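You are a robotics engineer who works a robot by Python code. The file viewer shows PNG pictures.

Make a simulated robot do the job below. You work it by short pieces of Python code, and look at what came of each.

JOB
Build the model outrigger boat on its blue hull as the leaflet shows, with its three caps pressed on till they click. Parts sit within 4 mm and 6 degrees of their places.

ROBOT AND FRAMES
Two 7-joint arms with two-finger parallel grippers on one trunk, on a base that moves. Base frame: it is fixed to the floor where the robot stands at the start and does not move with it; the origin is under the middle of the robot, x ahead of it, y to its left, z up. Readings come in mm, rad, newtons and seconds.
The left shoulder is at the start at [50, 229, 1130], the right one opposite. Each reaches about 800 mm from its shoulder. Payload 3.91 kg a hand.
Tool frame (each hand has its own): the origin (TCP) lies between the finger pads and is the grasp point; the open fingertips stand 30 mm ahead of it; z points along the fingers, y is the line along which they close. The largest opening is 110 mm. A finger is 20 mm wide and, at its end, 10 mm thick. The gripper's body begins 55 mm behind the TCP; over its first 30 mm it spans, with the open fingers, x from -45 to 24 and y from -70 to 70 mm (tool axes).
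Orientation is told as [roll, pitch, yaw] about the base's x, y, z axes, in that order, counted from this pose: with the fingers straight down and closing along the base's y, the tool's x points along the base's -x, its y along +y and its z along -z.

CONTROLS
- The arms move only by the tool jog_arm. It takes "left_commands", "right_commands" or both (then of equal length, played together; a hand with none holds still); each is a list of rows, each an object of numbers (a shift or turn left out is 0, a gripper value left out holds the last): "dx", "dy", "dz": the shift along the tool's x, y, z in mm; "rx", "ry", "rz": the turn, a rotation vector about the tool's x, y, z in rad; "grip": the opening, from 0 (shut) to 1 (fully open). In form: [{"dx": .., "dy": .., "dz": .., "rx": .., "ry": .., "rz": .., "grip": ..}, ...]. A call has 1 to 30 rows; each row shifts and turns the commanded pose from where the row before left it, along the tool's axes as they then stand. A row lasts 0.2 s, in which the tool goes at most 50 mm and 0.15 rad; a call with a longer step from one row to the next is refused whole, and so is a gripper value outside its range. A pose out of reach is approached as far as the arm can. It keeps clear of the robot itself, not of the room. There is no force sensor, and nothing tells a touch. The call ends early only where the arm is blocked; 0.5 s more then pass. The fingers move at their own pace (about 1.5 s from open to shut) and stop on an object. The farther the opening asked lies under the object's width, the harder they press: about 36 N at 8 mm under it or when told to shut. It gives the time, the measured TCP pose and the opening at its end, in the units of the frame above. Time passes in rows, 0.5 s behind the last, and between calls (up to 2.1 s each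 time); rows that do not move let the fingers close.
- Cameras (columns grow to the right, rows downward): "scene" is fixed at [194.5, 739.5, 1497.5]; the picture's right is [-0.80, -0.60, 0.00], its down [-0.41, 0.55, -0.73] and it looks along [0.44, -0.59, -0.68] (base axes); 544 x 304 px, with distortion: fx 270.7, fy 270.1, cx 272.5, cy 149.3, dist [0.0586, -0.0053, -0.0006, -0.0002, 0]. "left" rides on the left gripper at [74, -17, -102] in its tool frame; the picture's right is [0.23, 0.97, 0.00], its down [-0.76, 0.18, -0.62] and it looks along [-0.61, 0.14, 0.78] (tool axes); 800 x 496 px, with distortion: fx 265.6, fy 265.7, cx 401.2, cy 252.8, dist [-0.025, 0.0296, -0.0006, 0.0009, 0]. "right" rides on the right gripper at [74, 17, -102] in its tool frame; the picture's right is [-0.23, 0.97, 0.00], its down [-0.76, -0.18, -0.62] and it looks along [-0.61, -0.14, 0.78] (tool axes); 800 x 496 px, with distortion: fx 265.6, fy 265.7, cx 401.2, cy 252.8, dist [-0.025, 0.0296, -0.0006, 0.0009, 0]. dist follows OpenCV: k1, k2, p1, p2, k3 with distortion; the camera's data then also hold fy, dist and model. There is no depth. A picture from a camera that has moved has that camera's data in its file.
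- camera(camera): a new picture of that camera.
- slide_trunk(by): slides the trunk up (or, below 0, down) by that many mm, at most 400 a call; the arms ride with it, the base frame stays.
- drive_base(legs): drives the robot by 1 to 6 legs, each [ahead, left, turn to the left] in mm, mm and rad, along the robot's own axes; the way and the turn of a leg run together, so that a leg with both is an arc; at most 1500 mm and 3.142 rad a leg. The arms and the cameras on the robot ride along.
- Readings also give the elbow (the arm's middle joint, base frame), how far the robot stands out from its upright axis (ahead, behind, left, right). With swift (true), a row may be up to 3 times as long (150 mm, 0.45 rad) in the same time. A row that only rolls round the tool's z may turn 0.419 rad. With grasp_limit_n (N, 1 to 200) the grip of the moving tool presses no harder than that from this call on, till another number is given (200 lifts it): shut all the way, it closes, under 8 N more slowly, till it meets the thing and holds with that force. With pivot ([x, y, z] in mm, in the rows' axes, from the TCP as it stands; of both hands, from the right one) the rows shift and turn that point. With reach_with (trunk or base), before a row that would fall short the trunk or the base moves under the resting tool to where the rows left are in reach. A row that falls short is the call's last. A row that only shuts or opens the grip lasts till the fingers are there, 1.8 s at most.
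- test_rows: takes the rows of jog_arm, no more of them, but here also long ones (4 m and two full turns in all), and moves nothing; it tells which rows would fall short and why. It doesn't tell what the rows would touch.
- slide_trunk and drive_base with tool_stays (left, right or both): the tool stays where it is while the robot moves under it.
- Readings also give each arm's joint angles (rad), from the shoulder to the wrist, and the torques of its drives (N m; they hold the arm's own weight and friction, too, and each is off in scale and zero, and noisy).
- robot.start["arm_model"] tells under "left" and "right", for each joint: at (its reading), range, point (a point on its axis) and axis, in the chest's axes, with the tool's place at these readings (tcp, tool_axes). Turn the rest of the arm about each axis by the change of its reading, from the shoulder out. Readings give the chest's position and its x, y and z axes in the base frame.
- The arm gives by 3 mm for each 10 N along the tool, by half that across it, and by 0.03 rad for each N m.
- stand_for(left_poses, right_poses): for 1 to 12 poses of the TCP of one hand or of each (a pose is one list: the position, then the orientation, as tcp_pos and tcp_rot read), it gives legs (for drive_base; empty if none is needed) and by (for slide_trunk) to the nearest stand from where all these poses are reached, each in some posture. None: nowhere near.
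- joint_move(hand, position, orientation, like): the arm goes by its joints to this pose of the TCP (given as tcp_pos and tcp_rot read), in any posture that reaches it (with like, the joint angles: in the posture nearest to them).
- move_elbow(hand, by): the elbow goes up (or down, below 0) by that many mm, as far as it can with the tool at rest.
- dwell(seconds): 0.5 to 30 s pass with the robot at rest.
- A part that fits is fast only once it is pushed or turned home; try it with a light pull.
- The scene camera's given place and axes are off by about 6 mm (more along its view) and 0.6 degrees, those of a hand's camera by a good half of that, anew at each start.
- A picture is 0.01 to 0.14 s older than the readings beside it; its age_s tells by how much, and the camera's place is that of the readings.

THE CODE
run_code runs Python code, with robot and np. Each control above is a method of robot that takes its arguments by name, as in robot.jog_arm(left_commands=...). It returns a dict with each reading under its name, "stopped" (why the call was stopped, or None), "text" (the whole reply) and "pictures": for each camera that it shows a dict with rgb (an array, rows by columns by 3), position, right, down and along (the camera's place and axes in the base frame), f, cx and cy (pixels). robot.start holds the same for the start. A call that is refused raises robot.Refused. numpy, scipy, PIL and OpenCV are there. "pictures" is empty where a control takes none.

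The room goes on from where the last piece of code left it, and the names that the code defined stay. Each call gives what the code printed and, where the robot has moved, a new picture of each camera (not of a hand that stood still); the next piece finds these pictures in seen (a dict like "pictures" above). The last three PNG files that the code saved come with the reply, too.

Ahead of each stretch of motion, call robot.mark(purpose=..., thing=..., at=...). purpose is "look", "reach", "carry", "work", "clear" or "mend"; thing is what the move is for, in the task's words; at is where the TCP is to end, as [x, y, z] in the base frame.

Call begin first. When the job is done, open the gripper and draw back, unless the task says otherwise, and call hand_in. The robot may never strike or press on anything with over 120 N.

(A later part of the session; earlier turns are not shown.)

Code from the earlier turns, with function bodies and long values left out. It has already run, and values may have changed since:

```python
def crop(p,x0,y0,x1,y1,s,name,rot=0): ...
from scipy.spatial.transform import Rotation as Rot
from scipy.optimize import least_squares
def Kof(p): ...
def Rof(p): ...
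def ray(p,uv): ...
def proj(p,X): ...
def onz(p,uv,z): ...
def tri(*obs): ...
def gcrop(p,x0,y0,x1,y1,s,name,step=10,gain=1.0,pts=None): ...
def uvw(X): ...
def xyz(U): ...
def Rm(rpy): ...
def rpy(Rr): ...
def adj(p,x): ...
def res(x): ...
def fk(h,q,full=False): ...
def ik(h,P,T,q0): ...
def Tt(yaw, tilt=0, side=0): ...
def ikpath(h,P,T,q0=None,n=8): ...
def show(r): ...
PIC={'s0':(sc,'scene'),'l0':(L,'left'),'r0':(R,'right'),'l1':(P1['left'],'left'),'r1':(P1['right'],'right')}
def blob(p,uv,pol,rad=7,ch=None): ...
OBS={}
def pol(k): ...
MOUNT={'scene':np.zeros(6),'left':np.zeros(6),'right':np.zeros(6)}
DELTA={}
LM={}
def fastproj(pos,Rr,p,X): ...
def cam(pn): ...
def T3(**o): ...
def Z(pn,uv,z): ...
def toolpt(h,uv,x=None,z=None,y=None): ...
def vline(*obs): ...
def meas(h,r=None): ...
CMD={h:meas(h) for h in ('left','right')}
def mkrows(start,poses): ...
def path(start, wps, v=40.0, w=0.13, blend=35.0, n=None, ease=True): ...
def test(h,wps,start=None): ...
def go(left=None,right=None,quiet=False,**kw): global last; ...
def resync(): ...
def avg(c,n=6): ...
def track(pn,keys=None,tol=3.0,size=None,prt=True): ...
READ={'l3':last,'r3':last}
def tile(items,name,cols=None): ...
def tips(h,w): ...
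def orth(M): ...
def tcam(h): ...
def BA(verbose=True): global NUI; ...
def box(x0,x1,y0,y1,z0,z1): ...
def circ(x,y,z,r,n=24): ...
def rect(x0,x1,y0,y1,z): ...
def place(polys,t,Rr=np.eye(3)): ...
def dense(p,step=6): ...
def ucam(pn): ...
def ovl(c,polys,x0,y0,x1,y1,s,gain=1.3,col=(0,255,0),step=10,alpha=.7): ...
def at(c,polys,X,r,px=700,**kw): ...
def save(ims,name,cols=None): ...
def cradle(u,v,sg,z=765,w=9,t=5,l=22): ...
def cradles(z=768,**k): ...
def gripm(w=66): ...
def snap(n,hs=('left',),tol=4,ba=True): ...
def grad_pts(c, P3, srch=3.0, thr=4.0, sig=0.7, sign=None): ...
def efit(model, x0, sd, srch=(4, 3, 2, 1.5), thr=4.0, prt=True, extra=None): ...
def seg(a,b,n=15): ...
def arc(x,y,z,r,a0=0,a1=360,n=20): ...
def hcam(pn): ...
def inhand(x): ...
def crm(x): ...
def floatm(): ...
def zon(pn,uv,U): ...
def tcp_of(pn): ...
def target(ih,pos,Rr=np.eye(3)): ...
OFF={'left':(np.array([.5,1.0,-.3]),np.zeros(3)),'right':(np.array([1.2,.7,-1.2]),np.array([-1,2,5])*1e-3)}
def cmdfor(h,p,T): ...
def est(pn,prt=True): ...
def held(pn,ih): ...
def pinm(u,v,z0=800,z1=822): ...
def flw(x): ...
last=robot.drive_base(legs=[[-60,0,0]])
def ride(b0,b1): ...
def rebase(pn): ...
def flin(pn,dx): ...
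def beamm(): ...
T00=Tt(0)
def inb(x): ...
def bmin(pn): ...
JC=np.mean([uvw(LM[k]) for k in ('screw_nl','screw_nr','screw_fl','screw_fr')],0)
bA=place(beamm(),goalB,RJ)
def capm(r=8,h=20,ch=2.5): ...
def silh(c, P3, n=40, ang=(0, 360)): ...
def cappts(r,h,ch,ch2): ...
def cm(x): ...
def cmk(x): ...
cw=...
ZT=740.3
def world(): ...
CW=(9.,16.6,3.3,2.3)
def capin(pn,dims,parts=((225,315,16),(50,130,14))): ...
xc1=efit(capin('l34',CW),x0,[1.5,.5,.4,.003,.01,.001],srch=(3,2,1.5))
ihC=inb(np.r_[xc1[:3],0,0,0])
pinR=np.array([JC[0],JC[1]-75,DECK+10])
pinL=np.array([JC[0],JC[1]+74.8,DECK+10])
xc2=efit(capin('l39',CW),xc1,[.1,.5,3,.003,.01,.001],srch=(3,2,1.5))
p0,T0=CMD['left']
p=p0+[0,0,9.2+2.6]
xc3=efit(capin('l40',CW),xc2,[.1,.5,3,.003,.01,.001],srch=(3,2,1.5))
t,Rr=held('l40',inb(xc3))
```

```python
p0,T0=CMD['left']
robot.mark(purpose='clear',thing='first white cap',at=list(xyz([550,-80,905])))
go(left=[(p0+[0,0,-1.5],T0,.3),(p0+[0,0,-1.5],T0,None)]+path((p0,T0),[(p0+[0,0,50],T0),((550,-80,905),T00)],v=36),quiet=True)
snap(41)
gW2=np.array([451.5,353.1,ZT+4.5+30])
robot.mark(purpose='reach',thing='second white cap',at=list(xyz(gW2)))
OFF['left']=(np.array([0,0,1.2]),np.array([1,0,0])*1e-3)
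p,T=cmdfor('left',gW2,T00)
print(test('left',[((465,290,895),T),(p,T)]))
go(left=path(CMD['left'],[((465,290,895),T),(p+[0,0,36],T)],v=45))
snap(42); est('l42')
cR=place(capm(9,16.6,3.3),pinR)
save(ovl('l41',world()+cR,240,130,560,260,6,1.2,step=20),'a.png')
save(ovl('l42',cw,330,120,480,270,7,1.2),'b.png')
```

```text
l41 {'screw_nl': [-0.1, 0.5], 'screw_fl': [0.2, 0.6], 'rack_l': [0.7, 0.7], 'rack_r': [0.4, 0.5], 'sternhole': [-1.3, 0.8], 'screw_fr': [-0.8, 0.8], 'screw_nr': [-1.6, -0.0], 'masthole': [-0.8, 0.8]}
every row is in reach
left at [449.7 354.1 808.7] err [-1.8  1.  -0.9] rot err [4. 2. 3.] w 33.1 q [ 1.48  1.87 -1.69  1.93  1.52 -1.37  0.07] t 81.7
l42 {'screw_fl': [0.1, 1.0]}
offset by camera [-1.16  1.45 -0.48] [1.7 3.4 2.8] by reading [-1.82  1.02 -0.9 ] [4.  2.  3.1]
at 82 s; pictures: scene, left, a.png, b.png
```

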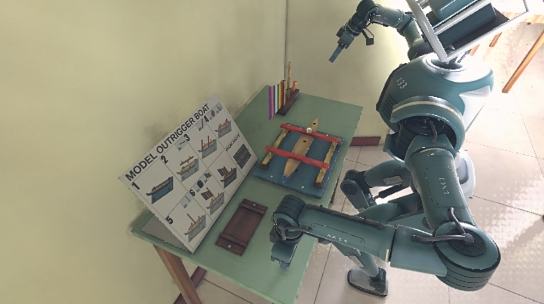

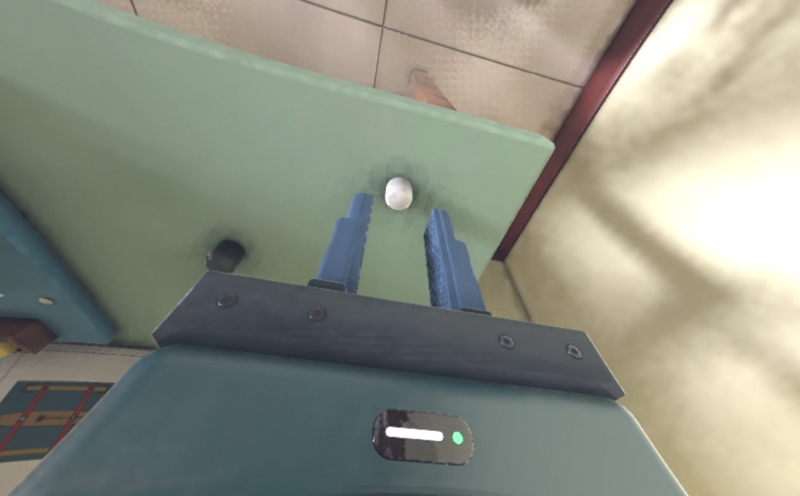

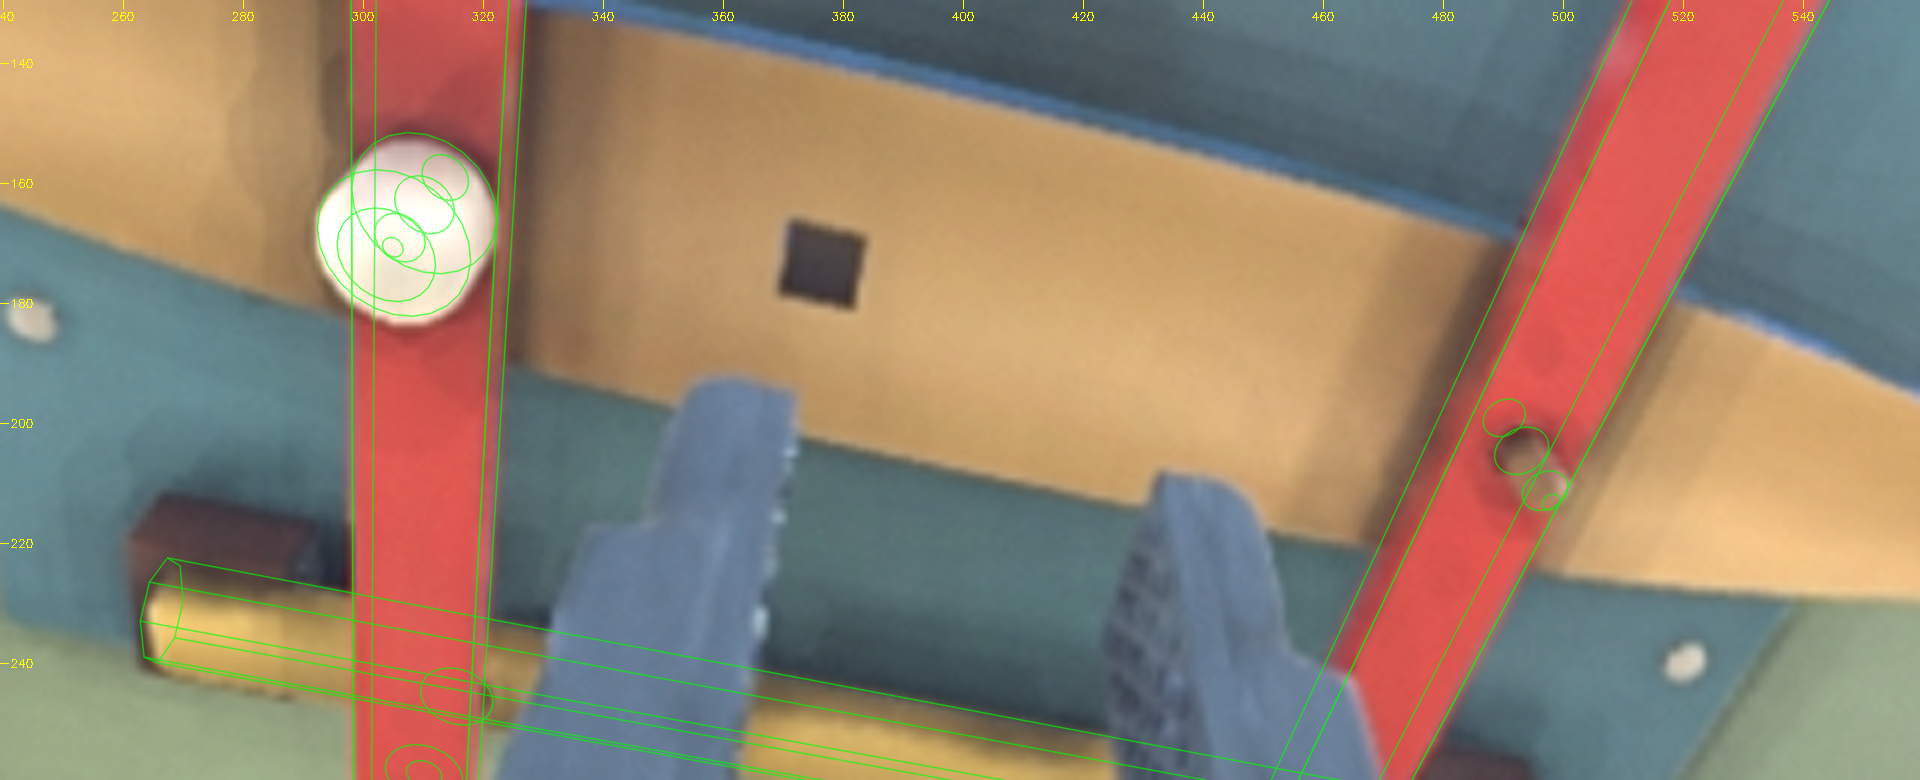

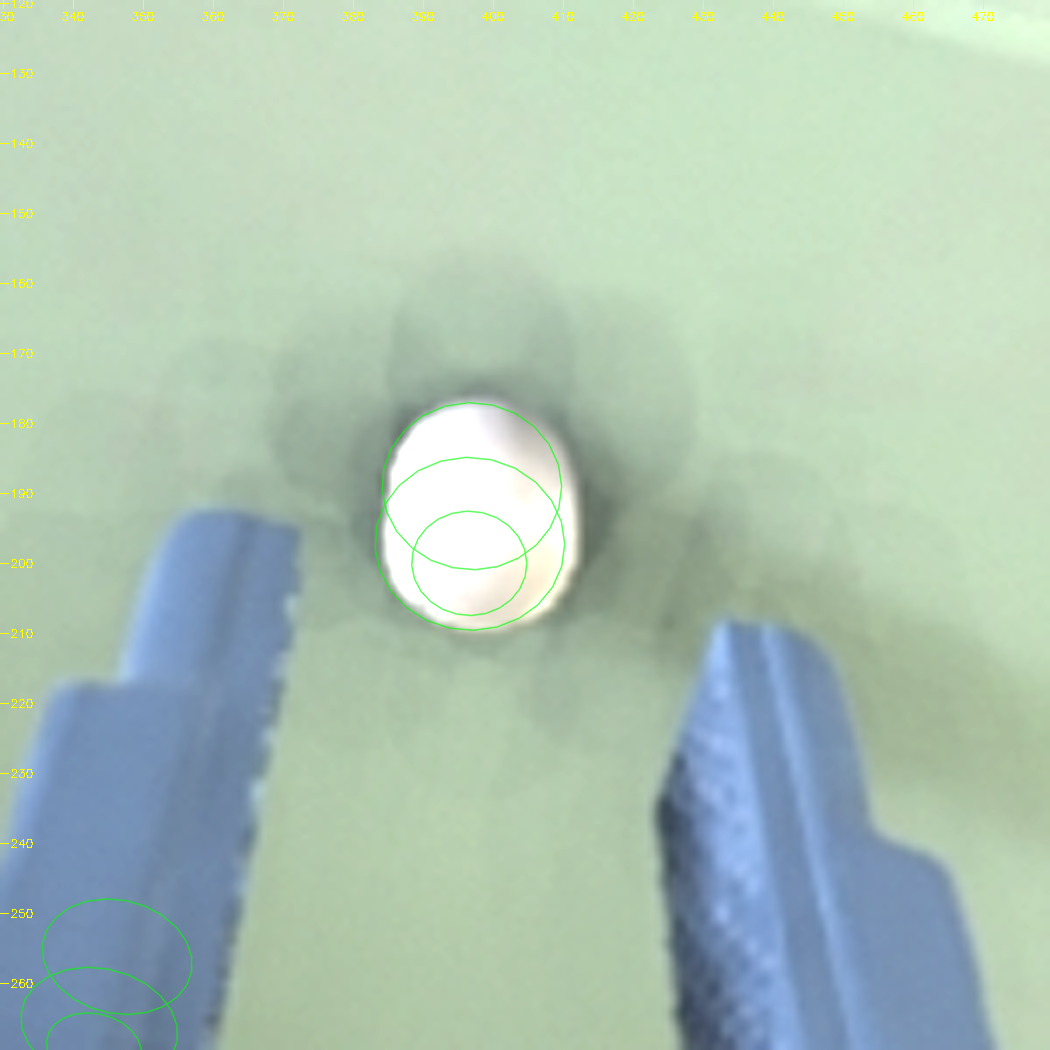

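```python
OFF['left']=(np.array([-1.2,.3,0]),np.array([1.5,1.5,1])*1e-3)
p,T=cmdfor('left',gW2,T00)
go(left=path(CMD['left'],[(p,T)],v=20))
go(left=[(p,T,0.)])
snap(43); est('l43')
p1,T1=tcp_of('l43'); p2,_=meas('left'); x0=np.r_[T1.T@(np.array([451.5,353.1,740.6])-(p1*.6+p2*.4)),0,0,0]; print(x0)
xc1=efit(capin('l43',CW),x0,[1.5,.5,.4,.003,.01,.001],srch=(3,2,1.5))
assert 16<last['left_gripper_width']<19
ihC=inb(np.r_[xc1[:3],0,0,0])
OFF['left']=(np.array([0,0,.2]),np.array([1.5,.7,.5])*1e-3)
robot.mark(purpose='carry',thing='second white cap',at=list(xyz(pinL+[0,0,33])))
p0,T0=CMD['left']; p,T=cmdfor('left',*target(ihC,pinL+[0,0,19]))
go(left=path(CMD['left'],[(p0+[2,-8,55],T0),((490,230,895),T),((552,35,900),T),(p+[0,0,14],T),(p,T)],v=44,blend=40))
snap(44); est('l44'); t,Rr=held('l44',ihC); print(pinL)
xc2=efit(capin('l44',CW),xc1,[1.5,.5,.3,.003,.02,.001],srch=(2,1.5))
save([ovl('l44',world()+place(capm(9,16.6,3.3),t,Rr),360,165,440,265,9,1.1),ovl('l44',[],360,165,440,265,9,1.1)],'a.png')
```

```text
left at [453.  352.3 773.5] err [ 0.3 -0.5 -1.3] rot err [4. 4. 4.] w 33.1 q [ 1.46  1.83 -1.77  1.91  1.49 -1.27  0.09] t 82.7
left at [453.  352.3 773.5] err [ 0.3 -0.5 -1.3] rot err [4. 4. 4.] w 17.2 q [ 1.46  1.83 -1.77  1.91  1.49 -1.27  0.09] t 83.2
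l43 {}
offset by camera [ 0.29 -3.04 -0.47] [4.1 3.6 3.9] by reading [ 0.27 -0.47 -1.3 ] [4.5 3.5 4.1]
[ 1.404  2.228 33.405  0.     0.     0.   ]
fit [ 2.294  0.296 33.929 -0.    -0.004 -0.   ] 
 sd [0.209 0.13  0.345 0.003 0.01  0.001]
 res [(15, 16, 0.12), (14, 14, 0.35)]
left at [559.2   1.5 863.6] err [-1.4  0.9 -0.2] rot err [-2. -0.  5.] w 17.2 q [ 1.55  0.88 -1.53  2.11  1.57 -1.59  1.23] t 86.1
l44 {'screw_nl': [-0.7, -0.5], 'screw_fl': [-0.6, -0.5], 'rack_l': [-1.5, -1.0], 'rack_r': [-0.9, -0.6], 'screw_fr': [0.4, -0.7], 'masthole': [-0.0, -0.4]}
offset by camera [-0.24  0.61  0.64] [-0.9 -0.3  3.3] by reading [-1.43  0.94 -0.16] [-2.5 -0.3  4.6]
held part at [558.09   1.33 830.48] rot [-2.4 -1.   2.8]
[558.297   0.81  811.035]
fit [ 2.207  0.192 34.109 -0.    -0.019  0.   ] 
 sd [0.174 0.109 0.278 0.003 0.018 0.001]
 res [(16, 16, 0.16), (13, 14, 0.46)]
at 86 s; pictures: scene, left, a.png
```

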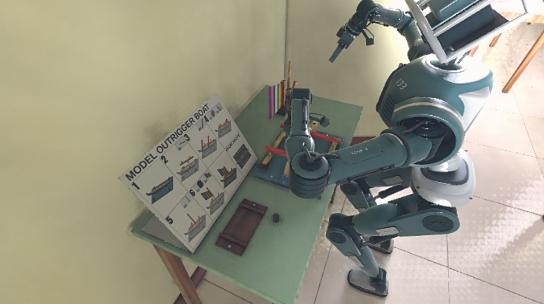

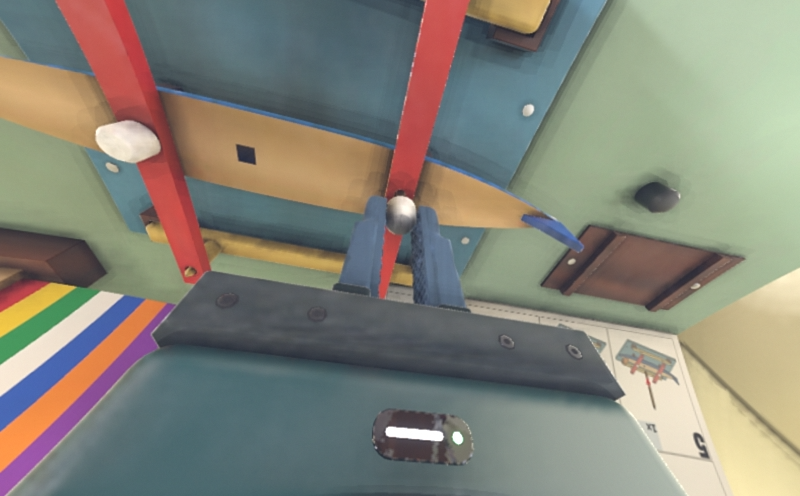

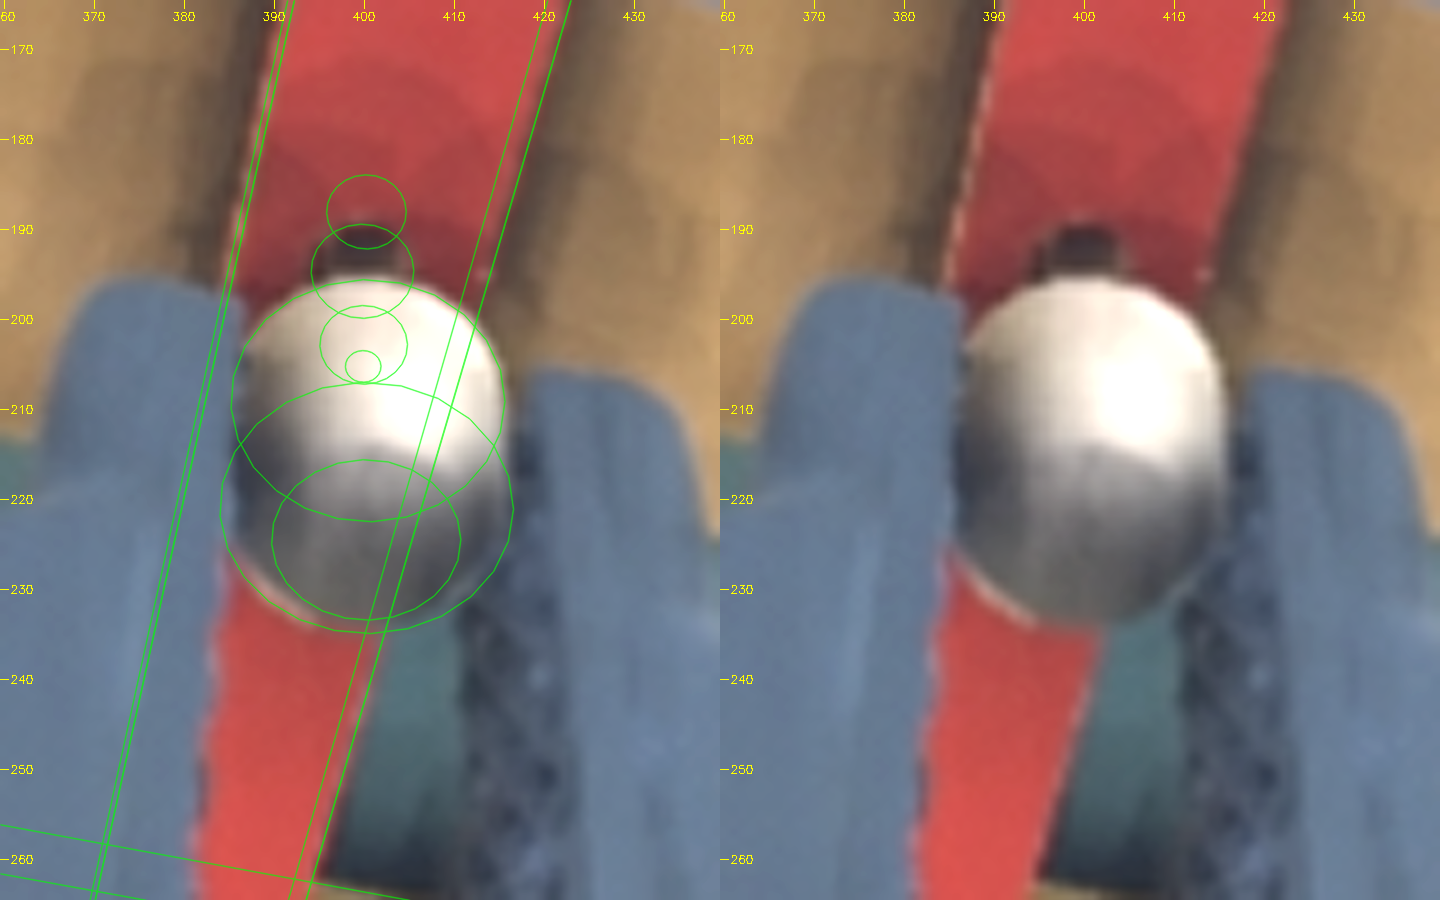

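```python
def capw(pns,x0,dims,sd=(.5,.5,3)):
    cs=[ucam(pn) for pn in pns]; P=cappts(*dims)
    return efit(lambda x:[(c,silh(c,P+x)) for c in cs],x0,sd,srch=(3,2,1.5))
xr=capw(['l41','l44'],pinR,(8.97,16.2,3.6,2.3))
save([ovl('l44',place(capm(8.97,16.2,3.6),xr)+bA,85,105,175,180,10,1.1),ovl('l44',[],85,105,175,180,10,1.1)],'b.png')
p0,T0=CMD['left']; p=p0+[.2,-.55,-19.5]
go(left=path(CMD['left'],[(p+[0,0,16],T0),(p,T0)],v=4.5,ease=False))
snap(45); est('l45'); t,Rr=held('l45',ihC); print(pinL)
xc2=efit(capin('l45',CW),xc1,[.1,.5,3,.003,.01,.001],srch=(3,2,1.5))
```

```text
fit [ 558.615 -148.703  812.803] 
 sd [0.069 0.092 0.126]
 res [(40, 40, 0.12), (40, 40, 0.13)]
left at [560.2   1.5 846.7] err [-0.6  1.6  2.4] rot err [ 1. -0.  1.] w 17.2 q [ 1.54  0.87 -1.58  2.1   1.54 -1.55  1.23] t 87.2
l45 {'screw_nl': [-1.1, -0.8], 'screw_fl': [-0.5, -0.4], 'rack_l': [-0.6, -1.1], 'rack_r': [-0.3, -0.8], 'masthole': [-1.3, -0.7]}
offset by camera [0.07 0.6  3.77] [1.1 0.4 1.9] by reading [-0.59  1.56  2.44] [ 1.5 -0.3  0.6]
held part at [558.57   0.84 814.1 ] rot [-0.4 -0.3  1.4]
[558.297   0.81  811.035]
fit [ 2.287  0.22  33.79  -0.    -0.004  0.   ] 
 sd [0.096 0.101 0.224 0.003 0.01  0.001]
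 res [(16, 16, 0.11), (12, 14, 0.12)]
at 87 s; pictures: scene, left, b.png
```

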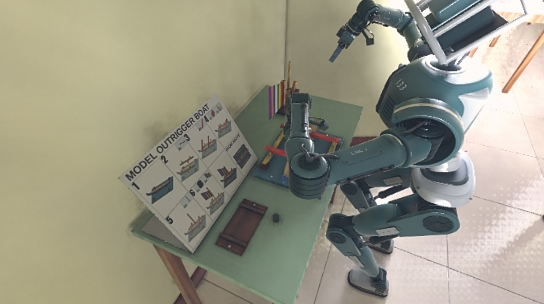

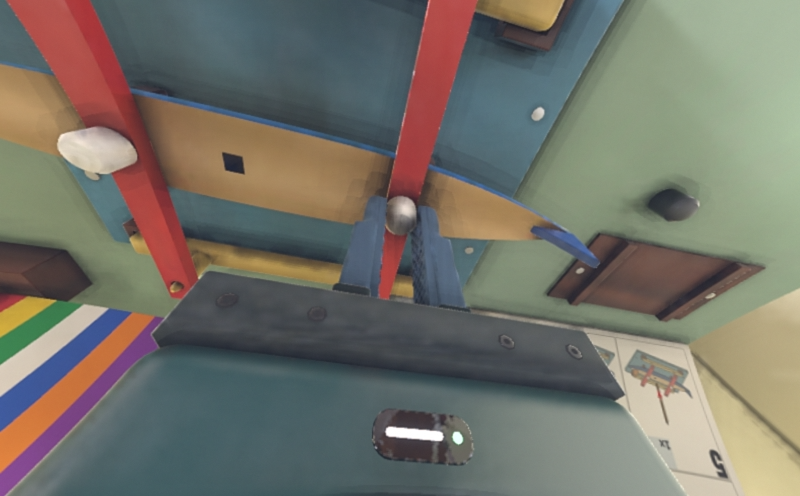

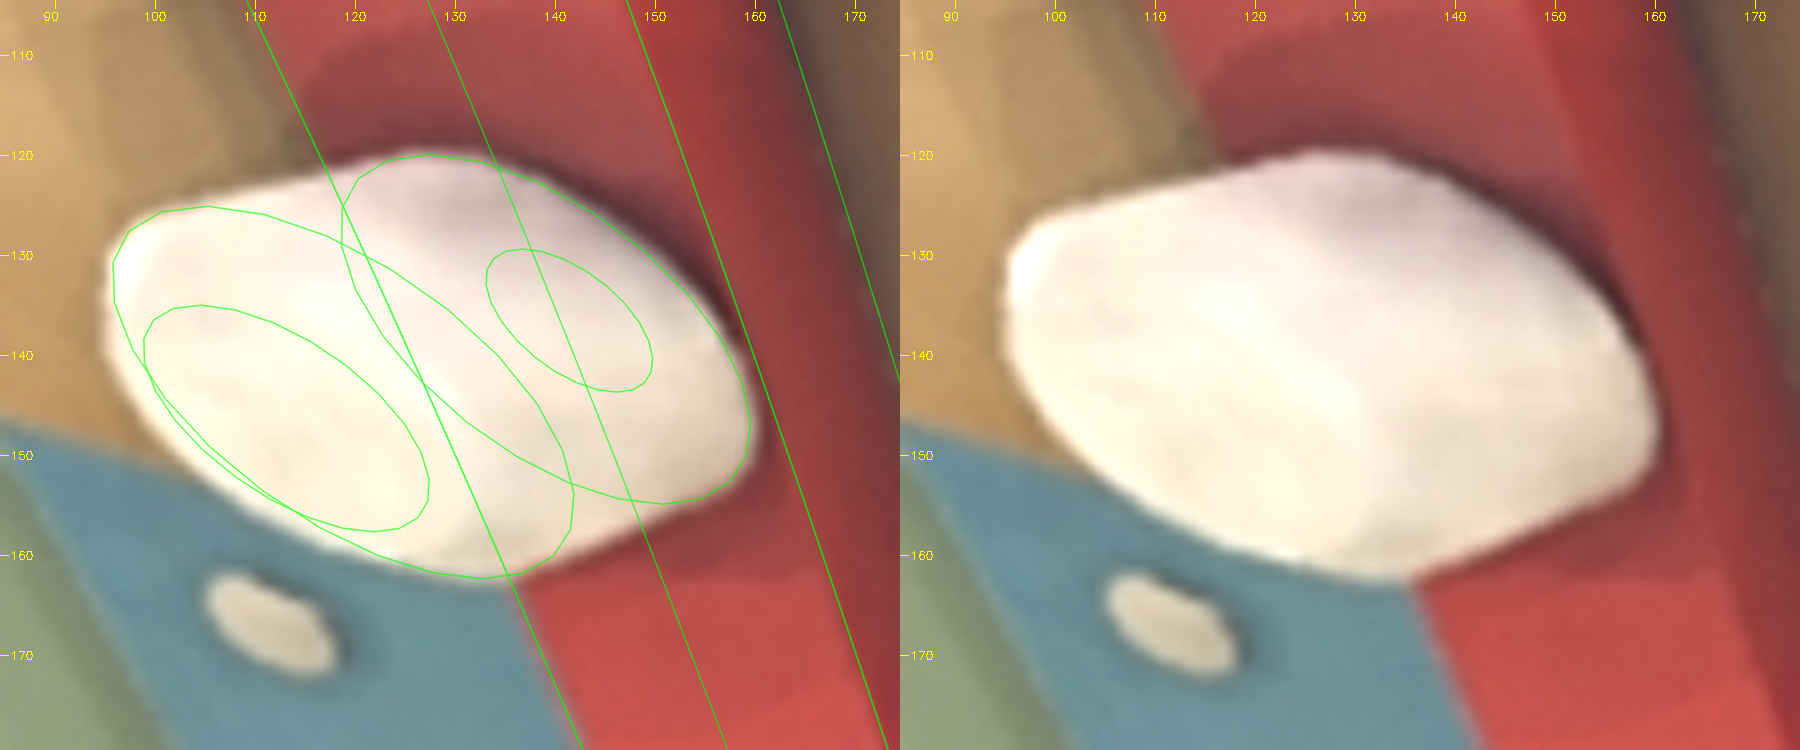

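```python
def quick(pn):
    # pose of one picture from the fixed landmarks and its own reading, without refitting the map
    p,c=PIC[pn]; ks=[k for k in OBS if pn in OBS[k]]
    if not ks: return
    X=np.array([LM[k] for k in ks]); UV=np.array([OBS[k][pn] for k in ks]); RR=Rof(p)
    def f(d):
        m=MOUNT[c]+d; e=((fastproj(p['position']+RR@m[:3],RR@Rot.from_rotvec(m[3:]).as_matrix(),p,X)-UV)/.15).ravel()
        return np.r_[d[:3]/.8,d[3:]/.0015,np.sign(e)*np.sqrt(8*(np.sqrt(1+e*e/4)-1))]
    DELTA[pn]=least_squares(f,np.zeros(6),x_scale=[1,1,1,.002,.002,.002]).x
def qsnap(n,h='left'):
    pn=h[0]+str(n); PIC[pn]=(robot.camera(camera=h)['pictures'][h],h); READ[pn]=last; track(pn,tol=5,prt=False); quick(pn); return pn
robot.mark(purpose='work',thing='second white cap',at=list(xyz(pinL+[0,0,34])))
xc=xc2
for i,dz in enumerate((2.5,2.5,2.5,2.5)):
    p0,T0=CMD['left']; go(left=[(p0-[0,0,dz],T0,None)],quiet=True)
    pn=qsnap('46_%d'%i); xc=efit(capin(pn,CW),xc,[.05,.5,3,.003,.01,.001],srch=(3,2,1.5),prt=False)
    pt,Tt_=tcp_of(pn); print('give %.1f'%(pt[2]-CMD['left'][0][2]),'in hand %.2f'%xc[2],'cap',(pt+Tt_@xc[:3]).round(2),last['left_joint torques'][:4])
    if xc[2]<31.5: break
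```

```text
give 5.2 in hand 33.85 cap [558.36   1.28 813.17] [8.64, -2.52, 6.24, -0.59]
give 7.5 in hand 33.74 cap [558.52   1.29 813.04] [6.46, -2.2, 3.62, -0.87]
give 7.3 in hand 31.93 cap [559.06   1.28 812.09] [5.88, -3.39, 3.36, -1.05]
give 9.1 in hand 31.35 cap [559.06   1.43 812.05] [5.28, -3.97, 2.2, -1.18]
at 89 s; pictures: scene, left
```

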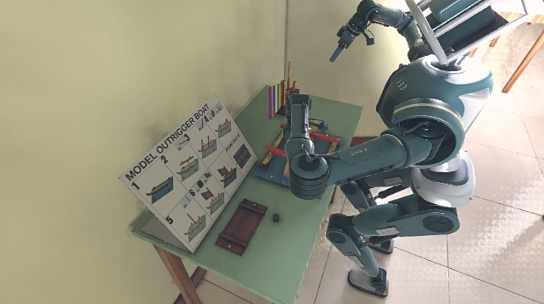

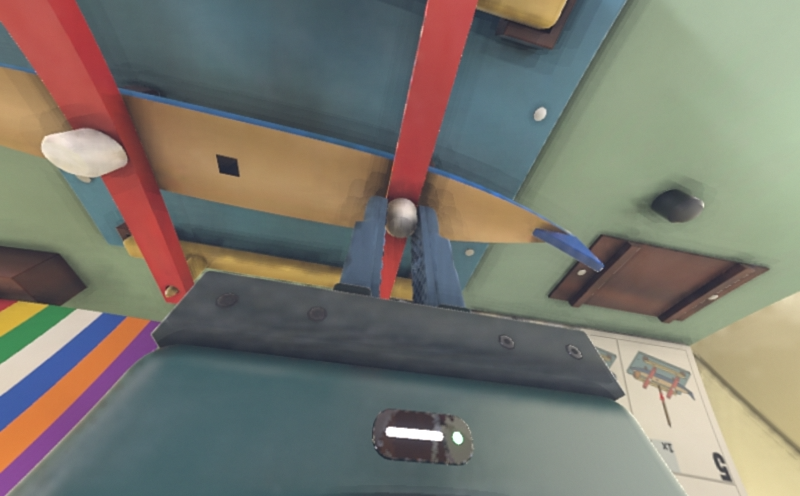

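```python
BA(False)
print('stand foot FL',T3(r2=(404.5,192),l2=(225.7,167.3),r1=(325.5,224),l1=(124,160.5)))
print('stand foot FR',T3(r2=(307,213.3),l2=(96,137.5),r1=(240.5,242.5),l21=(83,241)))
save([ovl('l26',[],290,50,330,90,14,1.4),ovl('l31',[],490,210,530,250,14,1.4),ovl('l32',[],210,200,250,240,14,1.4),ovl('l21',[],65,225,105,265,14,1.4),ovl('l27',[],100,240,145,290,11,1.4),ovl('l45',[],55,115,145,185,6,1.0)],'a.png',3)
xr=capw(['l41','l44','l45','l46_3'],pinR,(8.97,16.2,3.6,2.3))
xw2=capw(['l18','l19','l26','l27','l28','l29','l30','l32'],[520.5,325.1,741],(8.97,16.2,3.6,2.3))
# height of the first beam's top from its edges in views from both sides
def bfit(x):
    out=[]
    for pn,sd_ in (('l27',-1),('l28',-1),('l29',-1),('l30',-1),('l44',-1),('l45',-1),('l35',1),('l36',1),('l37',1),('l25',-1),('l41',-1)):
        c=ucam(pn); out.append((c,seg((JC[0]-75,x[0]+sd_*9-75*x[2],x[1]),(JC[0]-35,x[0]+sd_*9-35*x[2],x[1]),10)))
    return out
print(efit(bfit,[-149,811,0],[1,2,.005],srch=(3,2,1.5)))
```

```text
stand foot FL (array([ 724.2, -304.4,  738.8]), [0.6, 0.4, 0.3, 0.6])
stand foot FR (array([ 723.8, -503.6,  739.3]), [0.6, 0.7, 0.5, 1.0])
fit [ 558.492 -148.603  813.005] 
 sd [0.056 0.089 0.093]
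 res [(40, 40, 0.19), (40, 40, 0.14), (40, 40, 0.29), (40, 40, 0.18)]
fit [520.657 325.347 741.079] 
 sd [0.029 0.032 0.042]
 res [(40, 40, 0.13), (40, 40, 0.13), (40, 40, 0.12), (40, 40, 0.26), (40, 40, 0.24), (40, 40, 0.14), (40, 40, 0.38), (40, 40, 0.13)]
fit [-149.021  811.217   -0.001] 
 sd [0.106 0.05  0.002]
 res [(10, 10, 0.1), (10, 10, 0.14), (10, 10, 0.24), (7, 10, 0.54), (4, 10, 0.25), (3, 10, 0.24), (10, 10, 0.15), (10, 10, 0.11), (10, 10, 0.26), (10, 10, 0.38), (10, 10, 0.19)]
[-149.021  811.217   -0.001]
at 89 s; pictures: a.png
```

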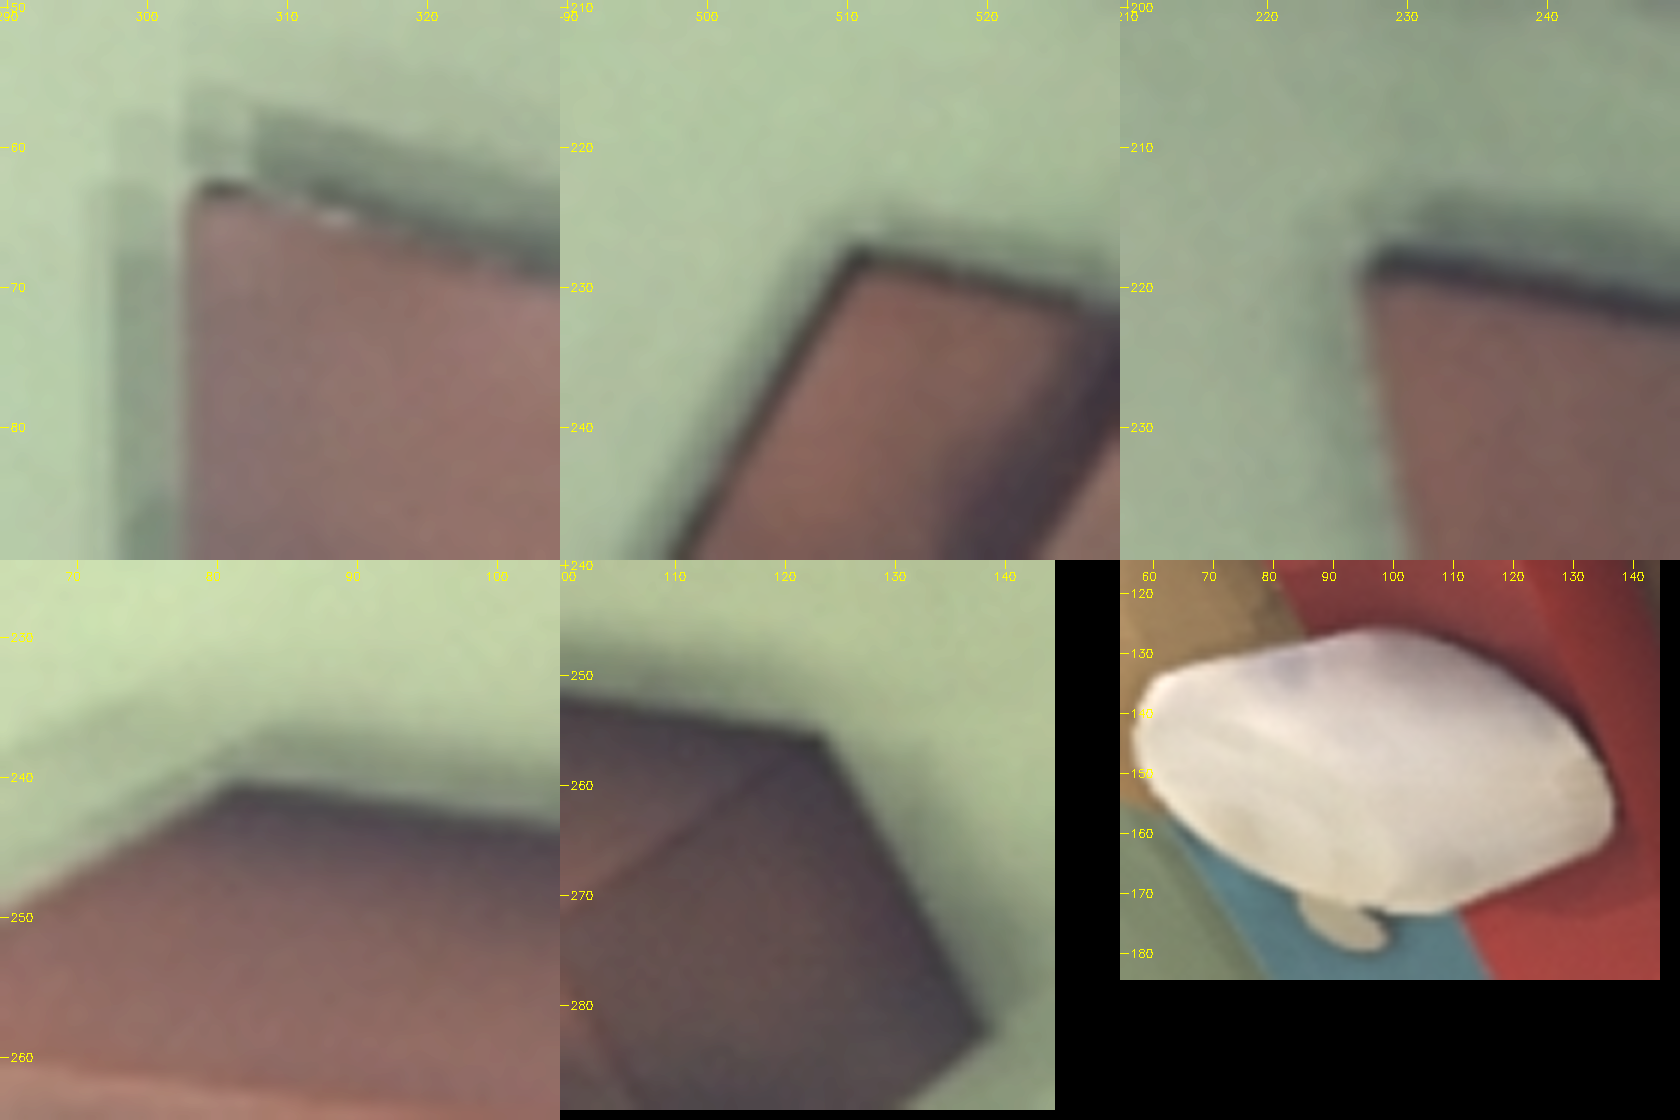

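```python
p0,T0=CMD['left']; p=p0+[0,0,8.6+3.0]
go(left=path(CMD['left'],[(p,T0)],v=4,ease=False))
pn=qsnap(47); xc=efit(capin(pn,CW),xc,[.05,.5,3,.003,.01,.001],srch=(3,2,1.5),prt=False)
pt,Tt_=tcp_of(pn); print('give %.1f'%(pt[2]-CMD['left'][0][2]),'in hand %.2f'%xc[2],'cap',(pt+Tt_@xc[:3]).round(2),last['left_joint torques'][:4])
save([ovl('l21',[],0,255,125,325,7,1.2),ovl('r14',[],380,140,435,200,10,1.2)],'a.png')
save([ovl('r3',[],370,110,420,170,10,1.2),ovl('l2',[],45,145,125,185,10,1.2),ovl('r1',[],222,248,262,285,12,1.2)],'b.png',2)
```

```text
left at [562.1   0.4 846.4] err [1.3 0.4 0.5] rot err [-1.  1.  4.] w 16.6 q [ 1.54  0.88 -1.58  2.1   1.54 -1.55  1.23] t 89.9
give 0.5 in hand 31.36 cap [559.23   0.72 815.01] [12.47, -2.02, 8.24, -0.73]
at 90 s; pictures: scene, left, a.png, b.png
```

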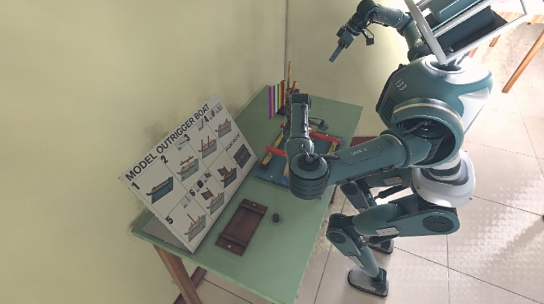

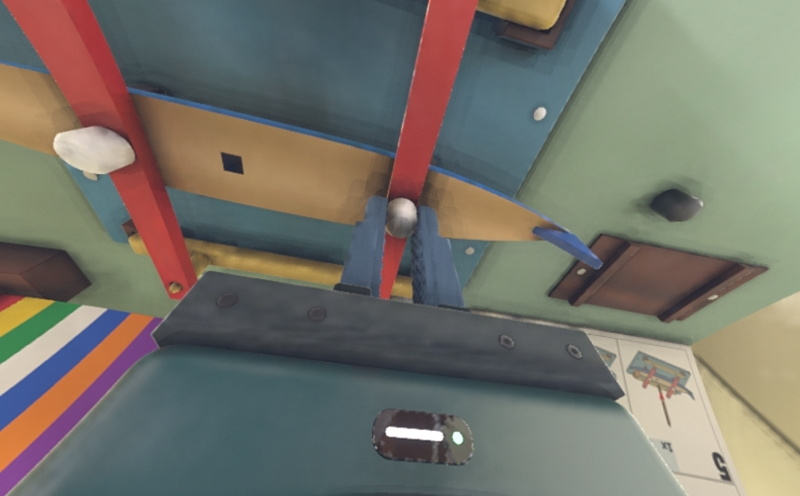

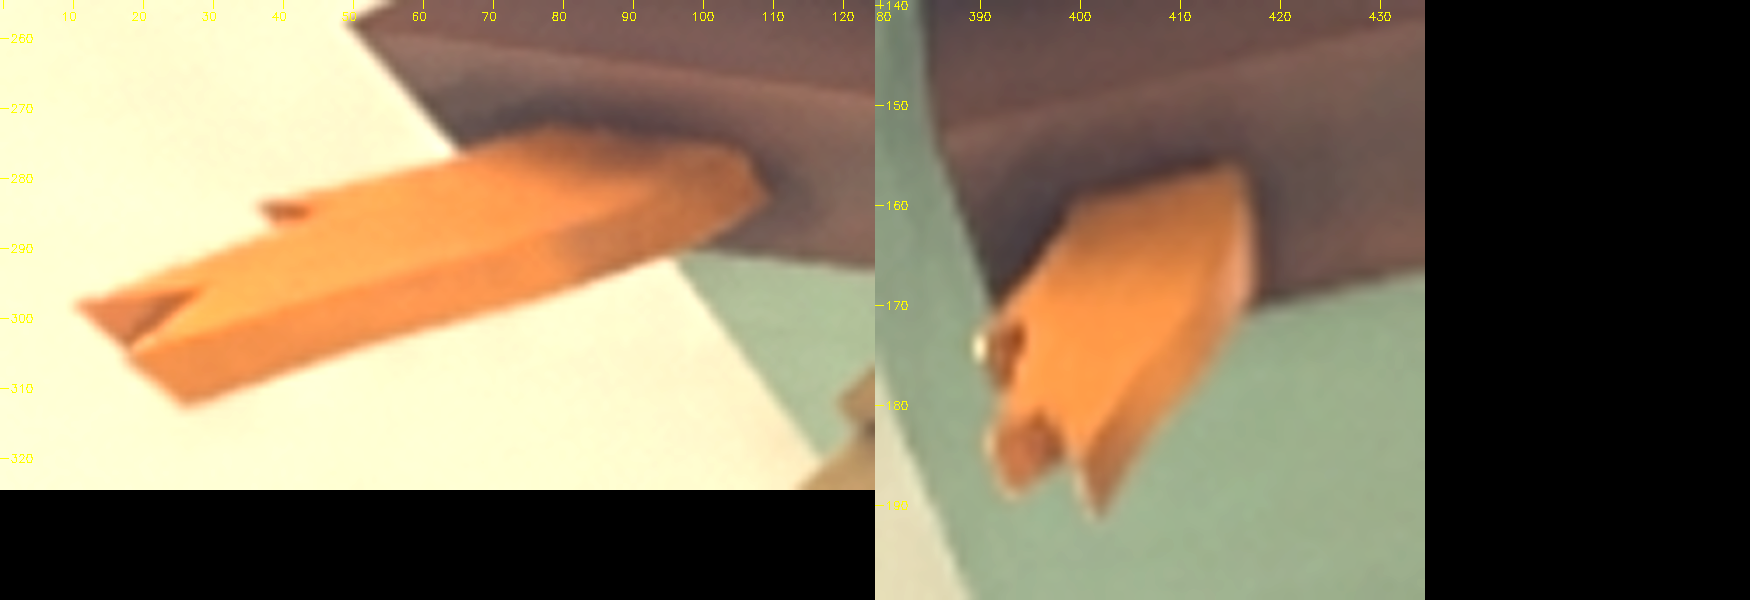

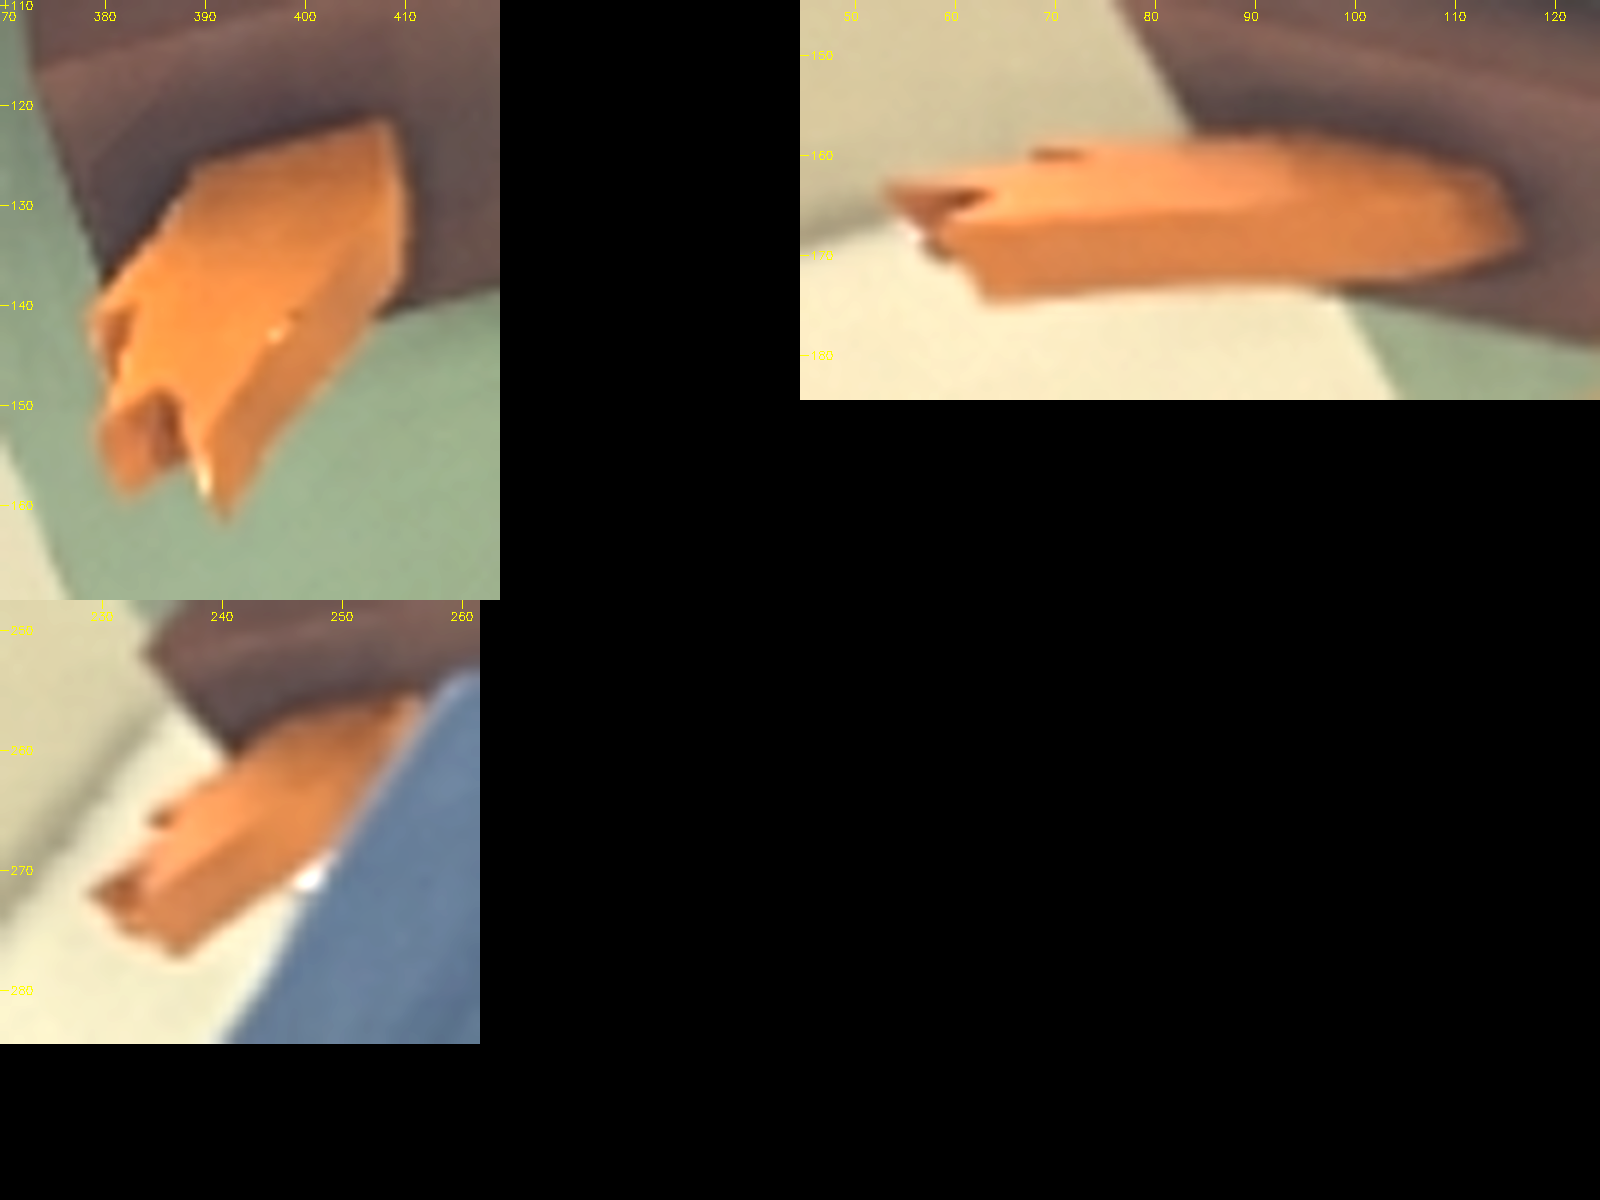

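```python
robot.mark(purpose='mend',thing='second white cap',at=list(xyz(pinL+[0,0,34])))
p0,T0=CMD['left']; p=p0+[0,0,17]
go(left=path(CMD['left'],[(p,T0)],v=9,ease=False))
pn=qsnap(48); xc=efit(capin(pn,CW),xc+[.5,0,-.9,0,0,0],[1,.5,.2,.003,.02,.001],srch=(3,2,1.5))
pt,Tt_=tcp_of(pn); print('give %.1f'%(pt[2]-CMD['left'][0][2]),'cap',(pt+Tt_@xc[:3]).round(2),Rot.from_matrix(Tt_@T00.T).as_rotvec())
save([ovl(pn,world()+place(capm(9,16.6,3.3),pt+Tt_@xc[:3]),360,165,440,265,9,1.1),ovl(pn,[],360,165,440,265,9,1.1)],'a.png')
```

```text
left at [558.9   0.9 863.6] err [-1.9  0.9  0.7] rot err [-1.  1.  4.] w 16.6 q [ 1.57  0.88 -1.55  2.11  1.58 -1.58  1.23] t 90.8
fit [ 2.817  0.33  30.543 -0.    -0.016  0.   ] 
 sd [0.146 0.115 0.192 0.003 0.018 0.001]
 res [(16, 16, 0.13), (14, 14, 0.38)]
give 1.2 cap [557.79   0.53 833.47] [-0.002 -0.001  0.002]
at 91 s; pictures: scene, left, a.png
```

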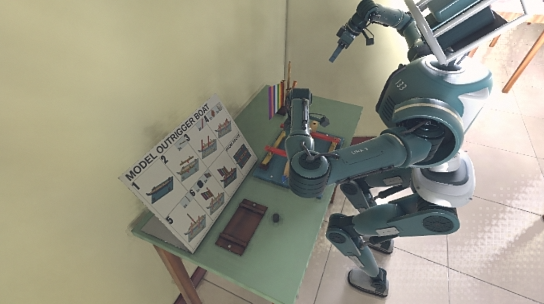

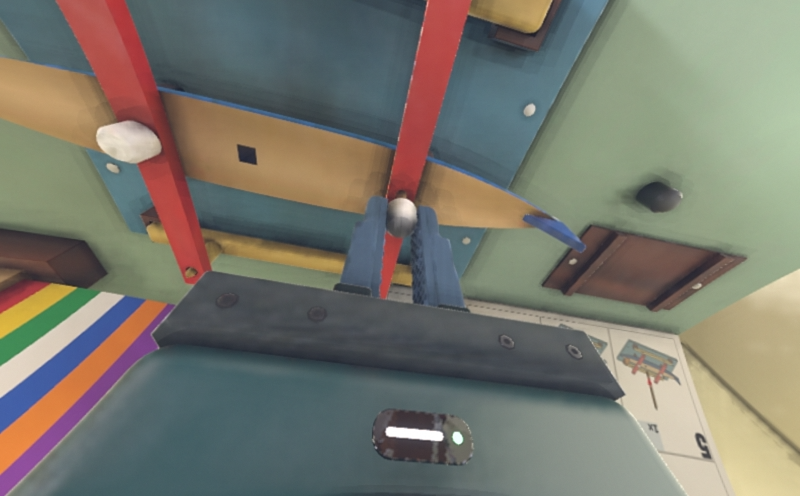

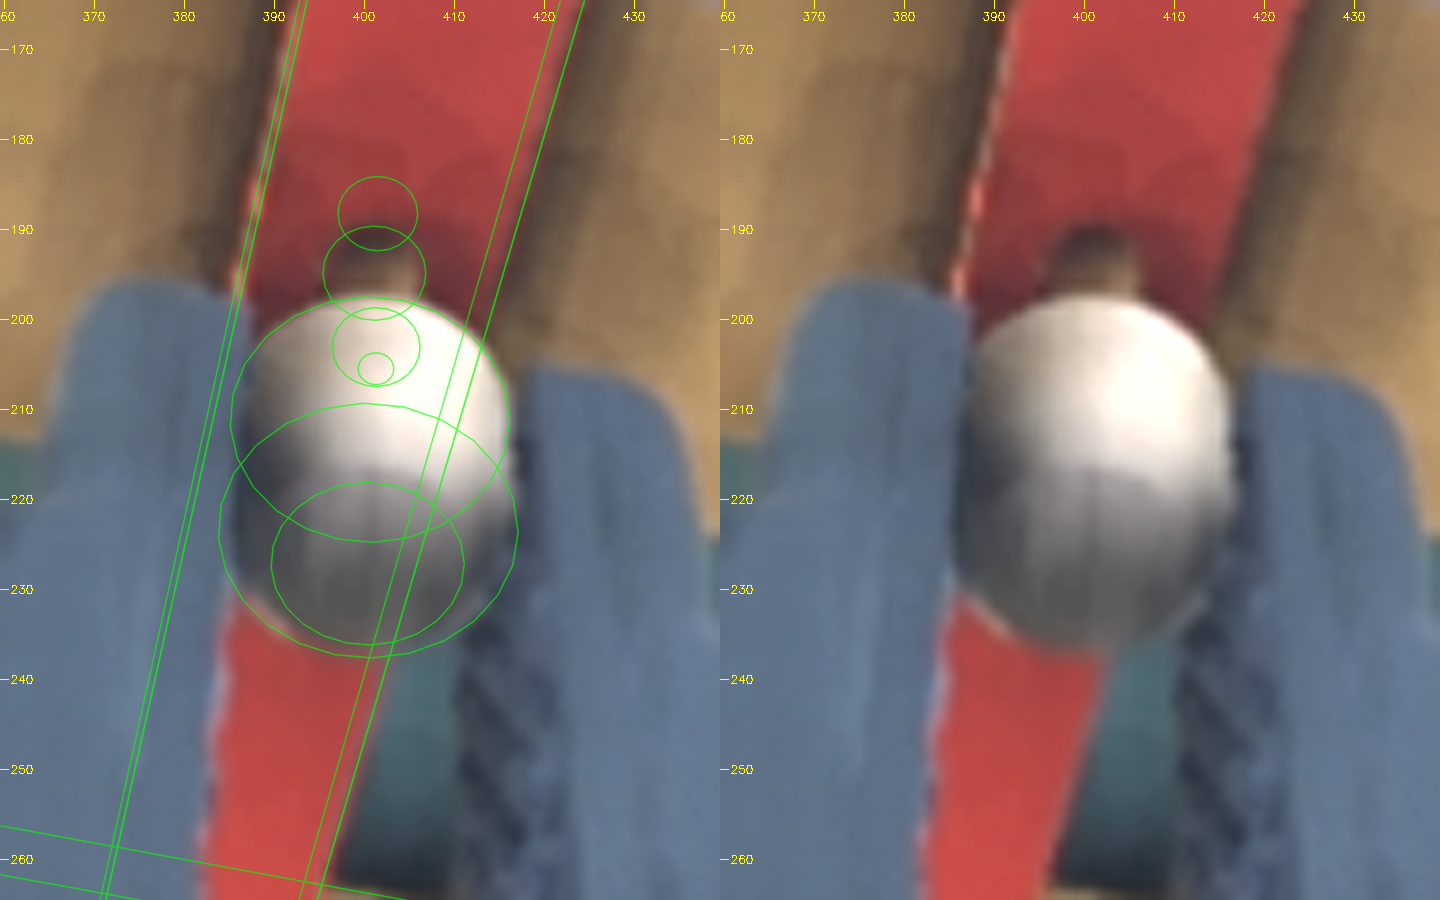

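```python
def capstate(n,dims=CW,h='left'):
    global xc
    pn=qsnap(n,h); xc=efit(capin(pn,dims),xc,[.05,.5,3,.003,.01,.001],srch=(3,2,1.5),prt=False)
    pt,Tt_=tcp_of(pn); g=pt[2]-CMD[h][0][2]
    print('give %.1f'%g,'tcp z %.2f'%pt[2],'in hand %.2f'%xc[2],'cap',(pt+Tt_@xc[:3]).round(2),last[h+'_joint torques'][:4],last[h+'_gripper_width']); return g
robot.mark(purpose='work',thing='second white cap',at=list(xyz(pinL+[0,0,32])))
p0,T0=CMD['left']; p=p0+[.4,.45,-20]
go(left=path(CMD['left'],[(p+[0,0,15],T0),(p,T0)],v=5,ease=False)+path((p,T0),[(p-[0,0,10.2],T0)],v=2.6,ease=False),quiet=True)
g=capstate(49)
p0,T0=CMD['left']; go(left=path(CMD['left'],[(p0+[0,0,g-.8+3.2],T0)],v=4,ease=False),quiet=True)
g=capstate(50)
```

```text
give 10.5 tcp z 843.19 in hand 30.23 cap [558.64   1.23 812.95] [4.81, -3.37, 1.91, -1.67] 16.5
give 0.8 tcp z 846.43 in hand 30.10 cap [558.9    0.38 816.33] [12.34, -1.93, 8.46, -0.57] 16.5
at 94 s; pictures: scene, left
```

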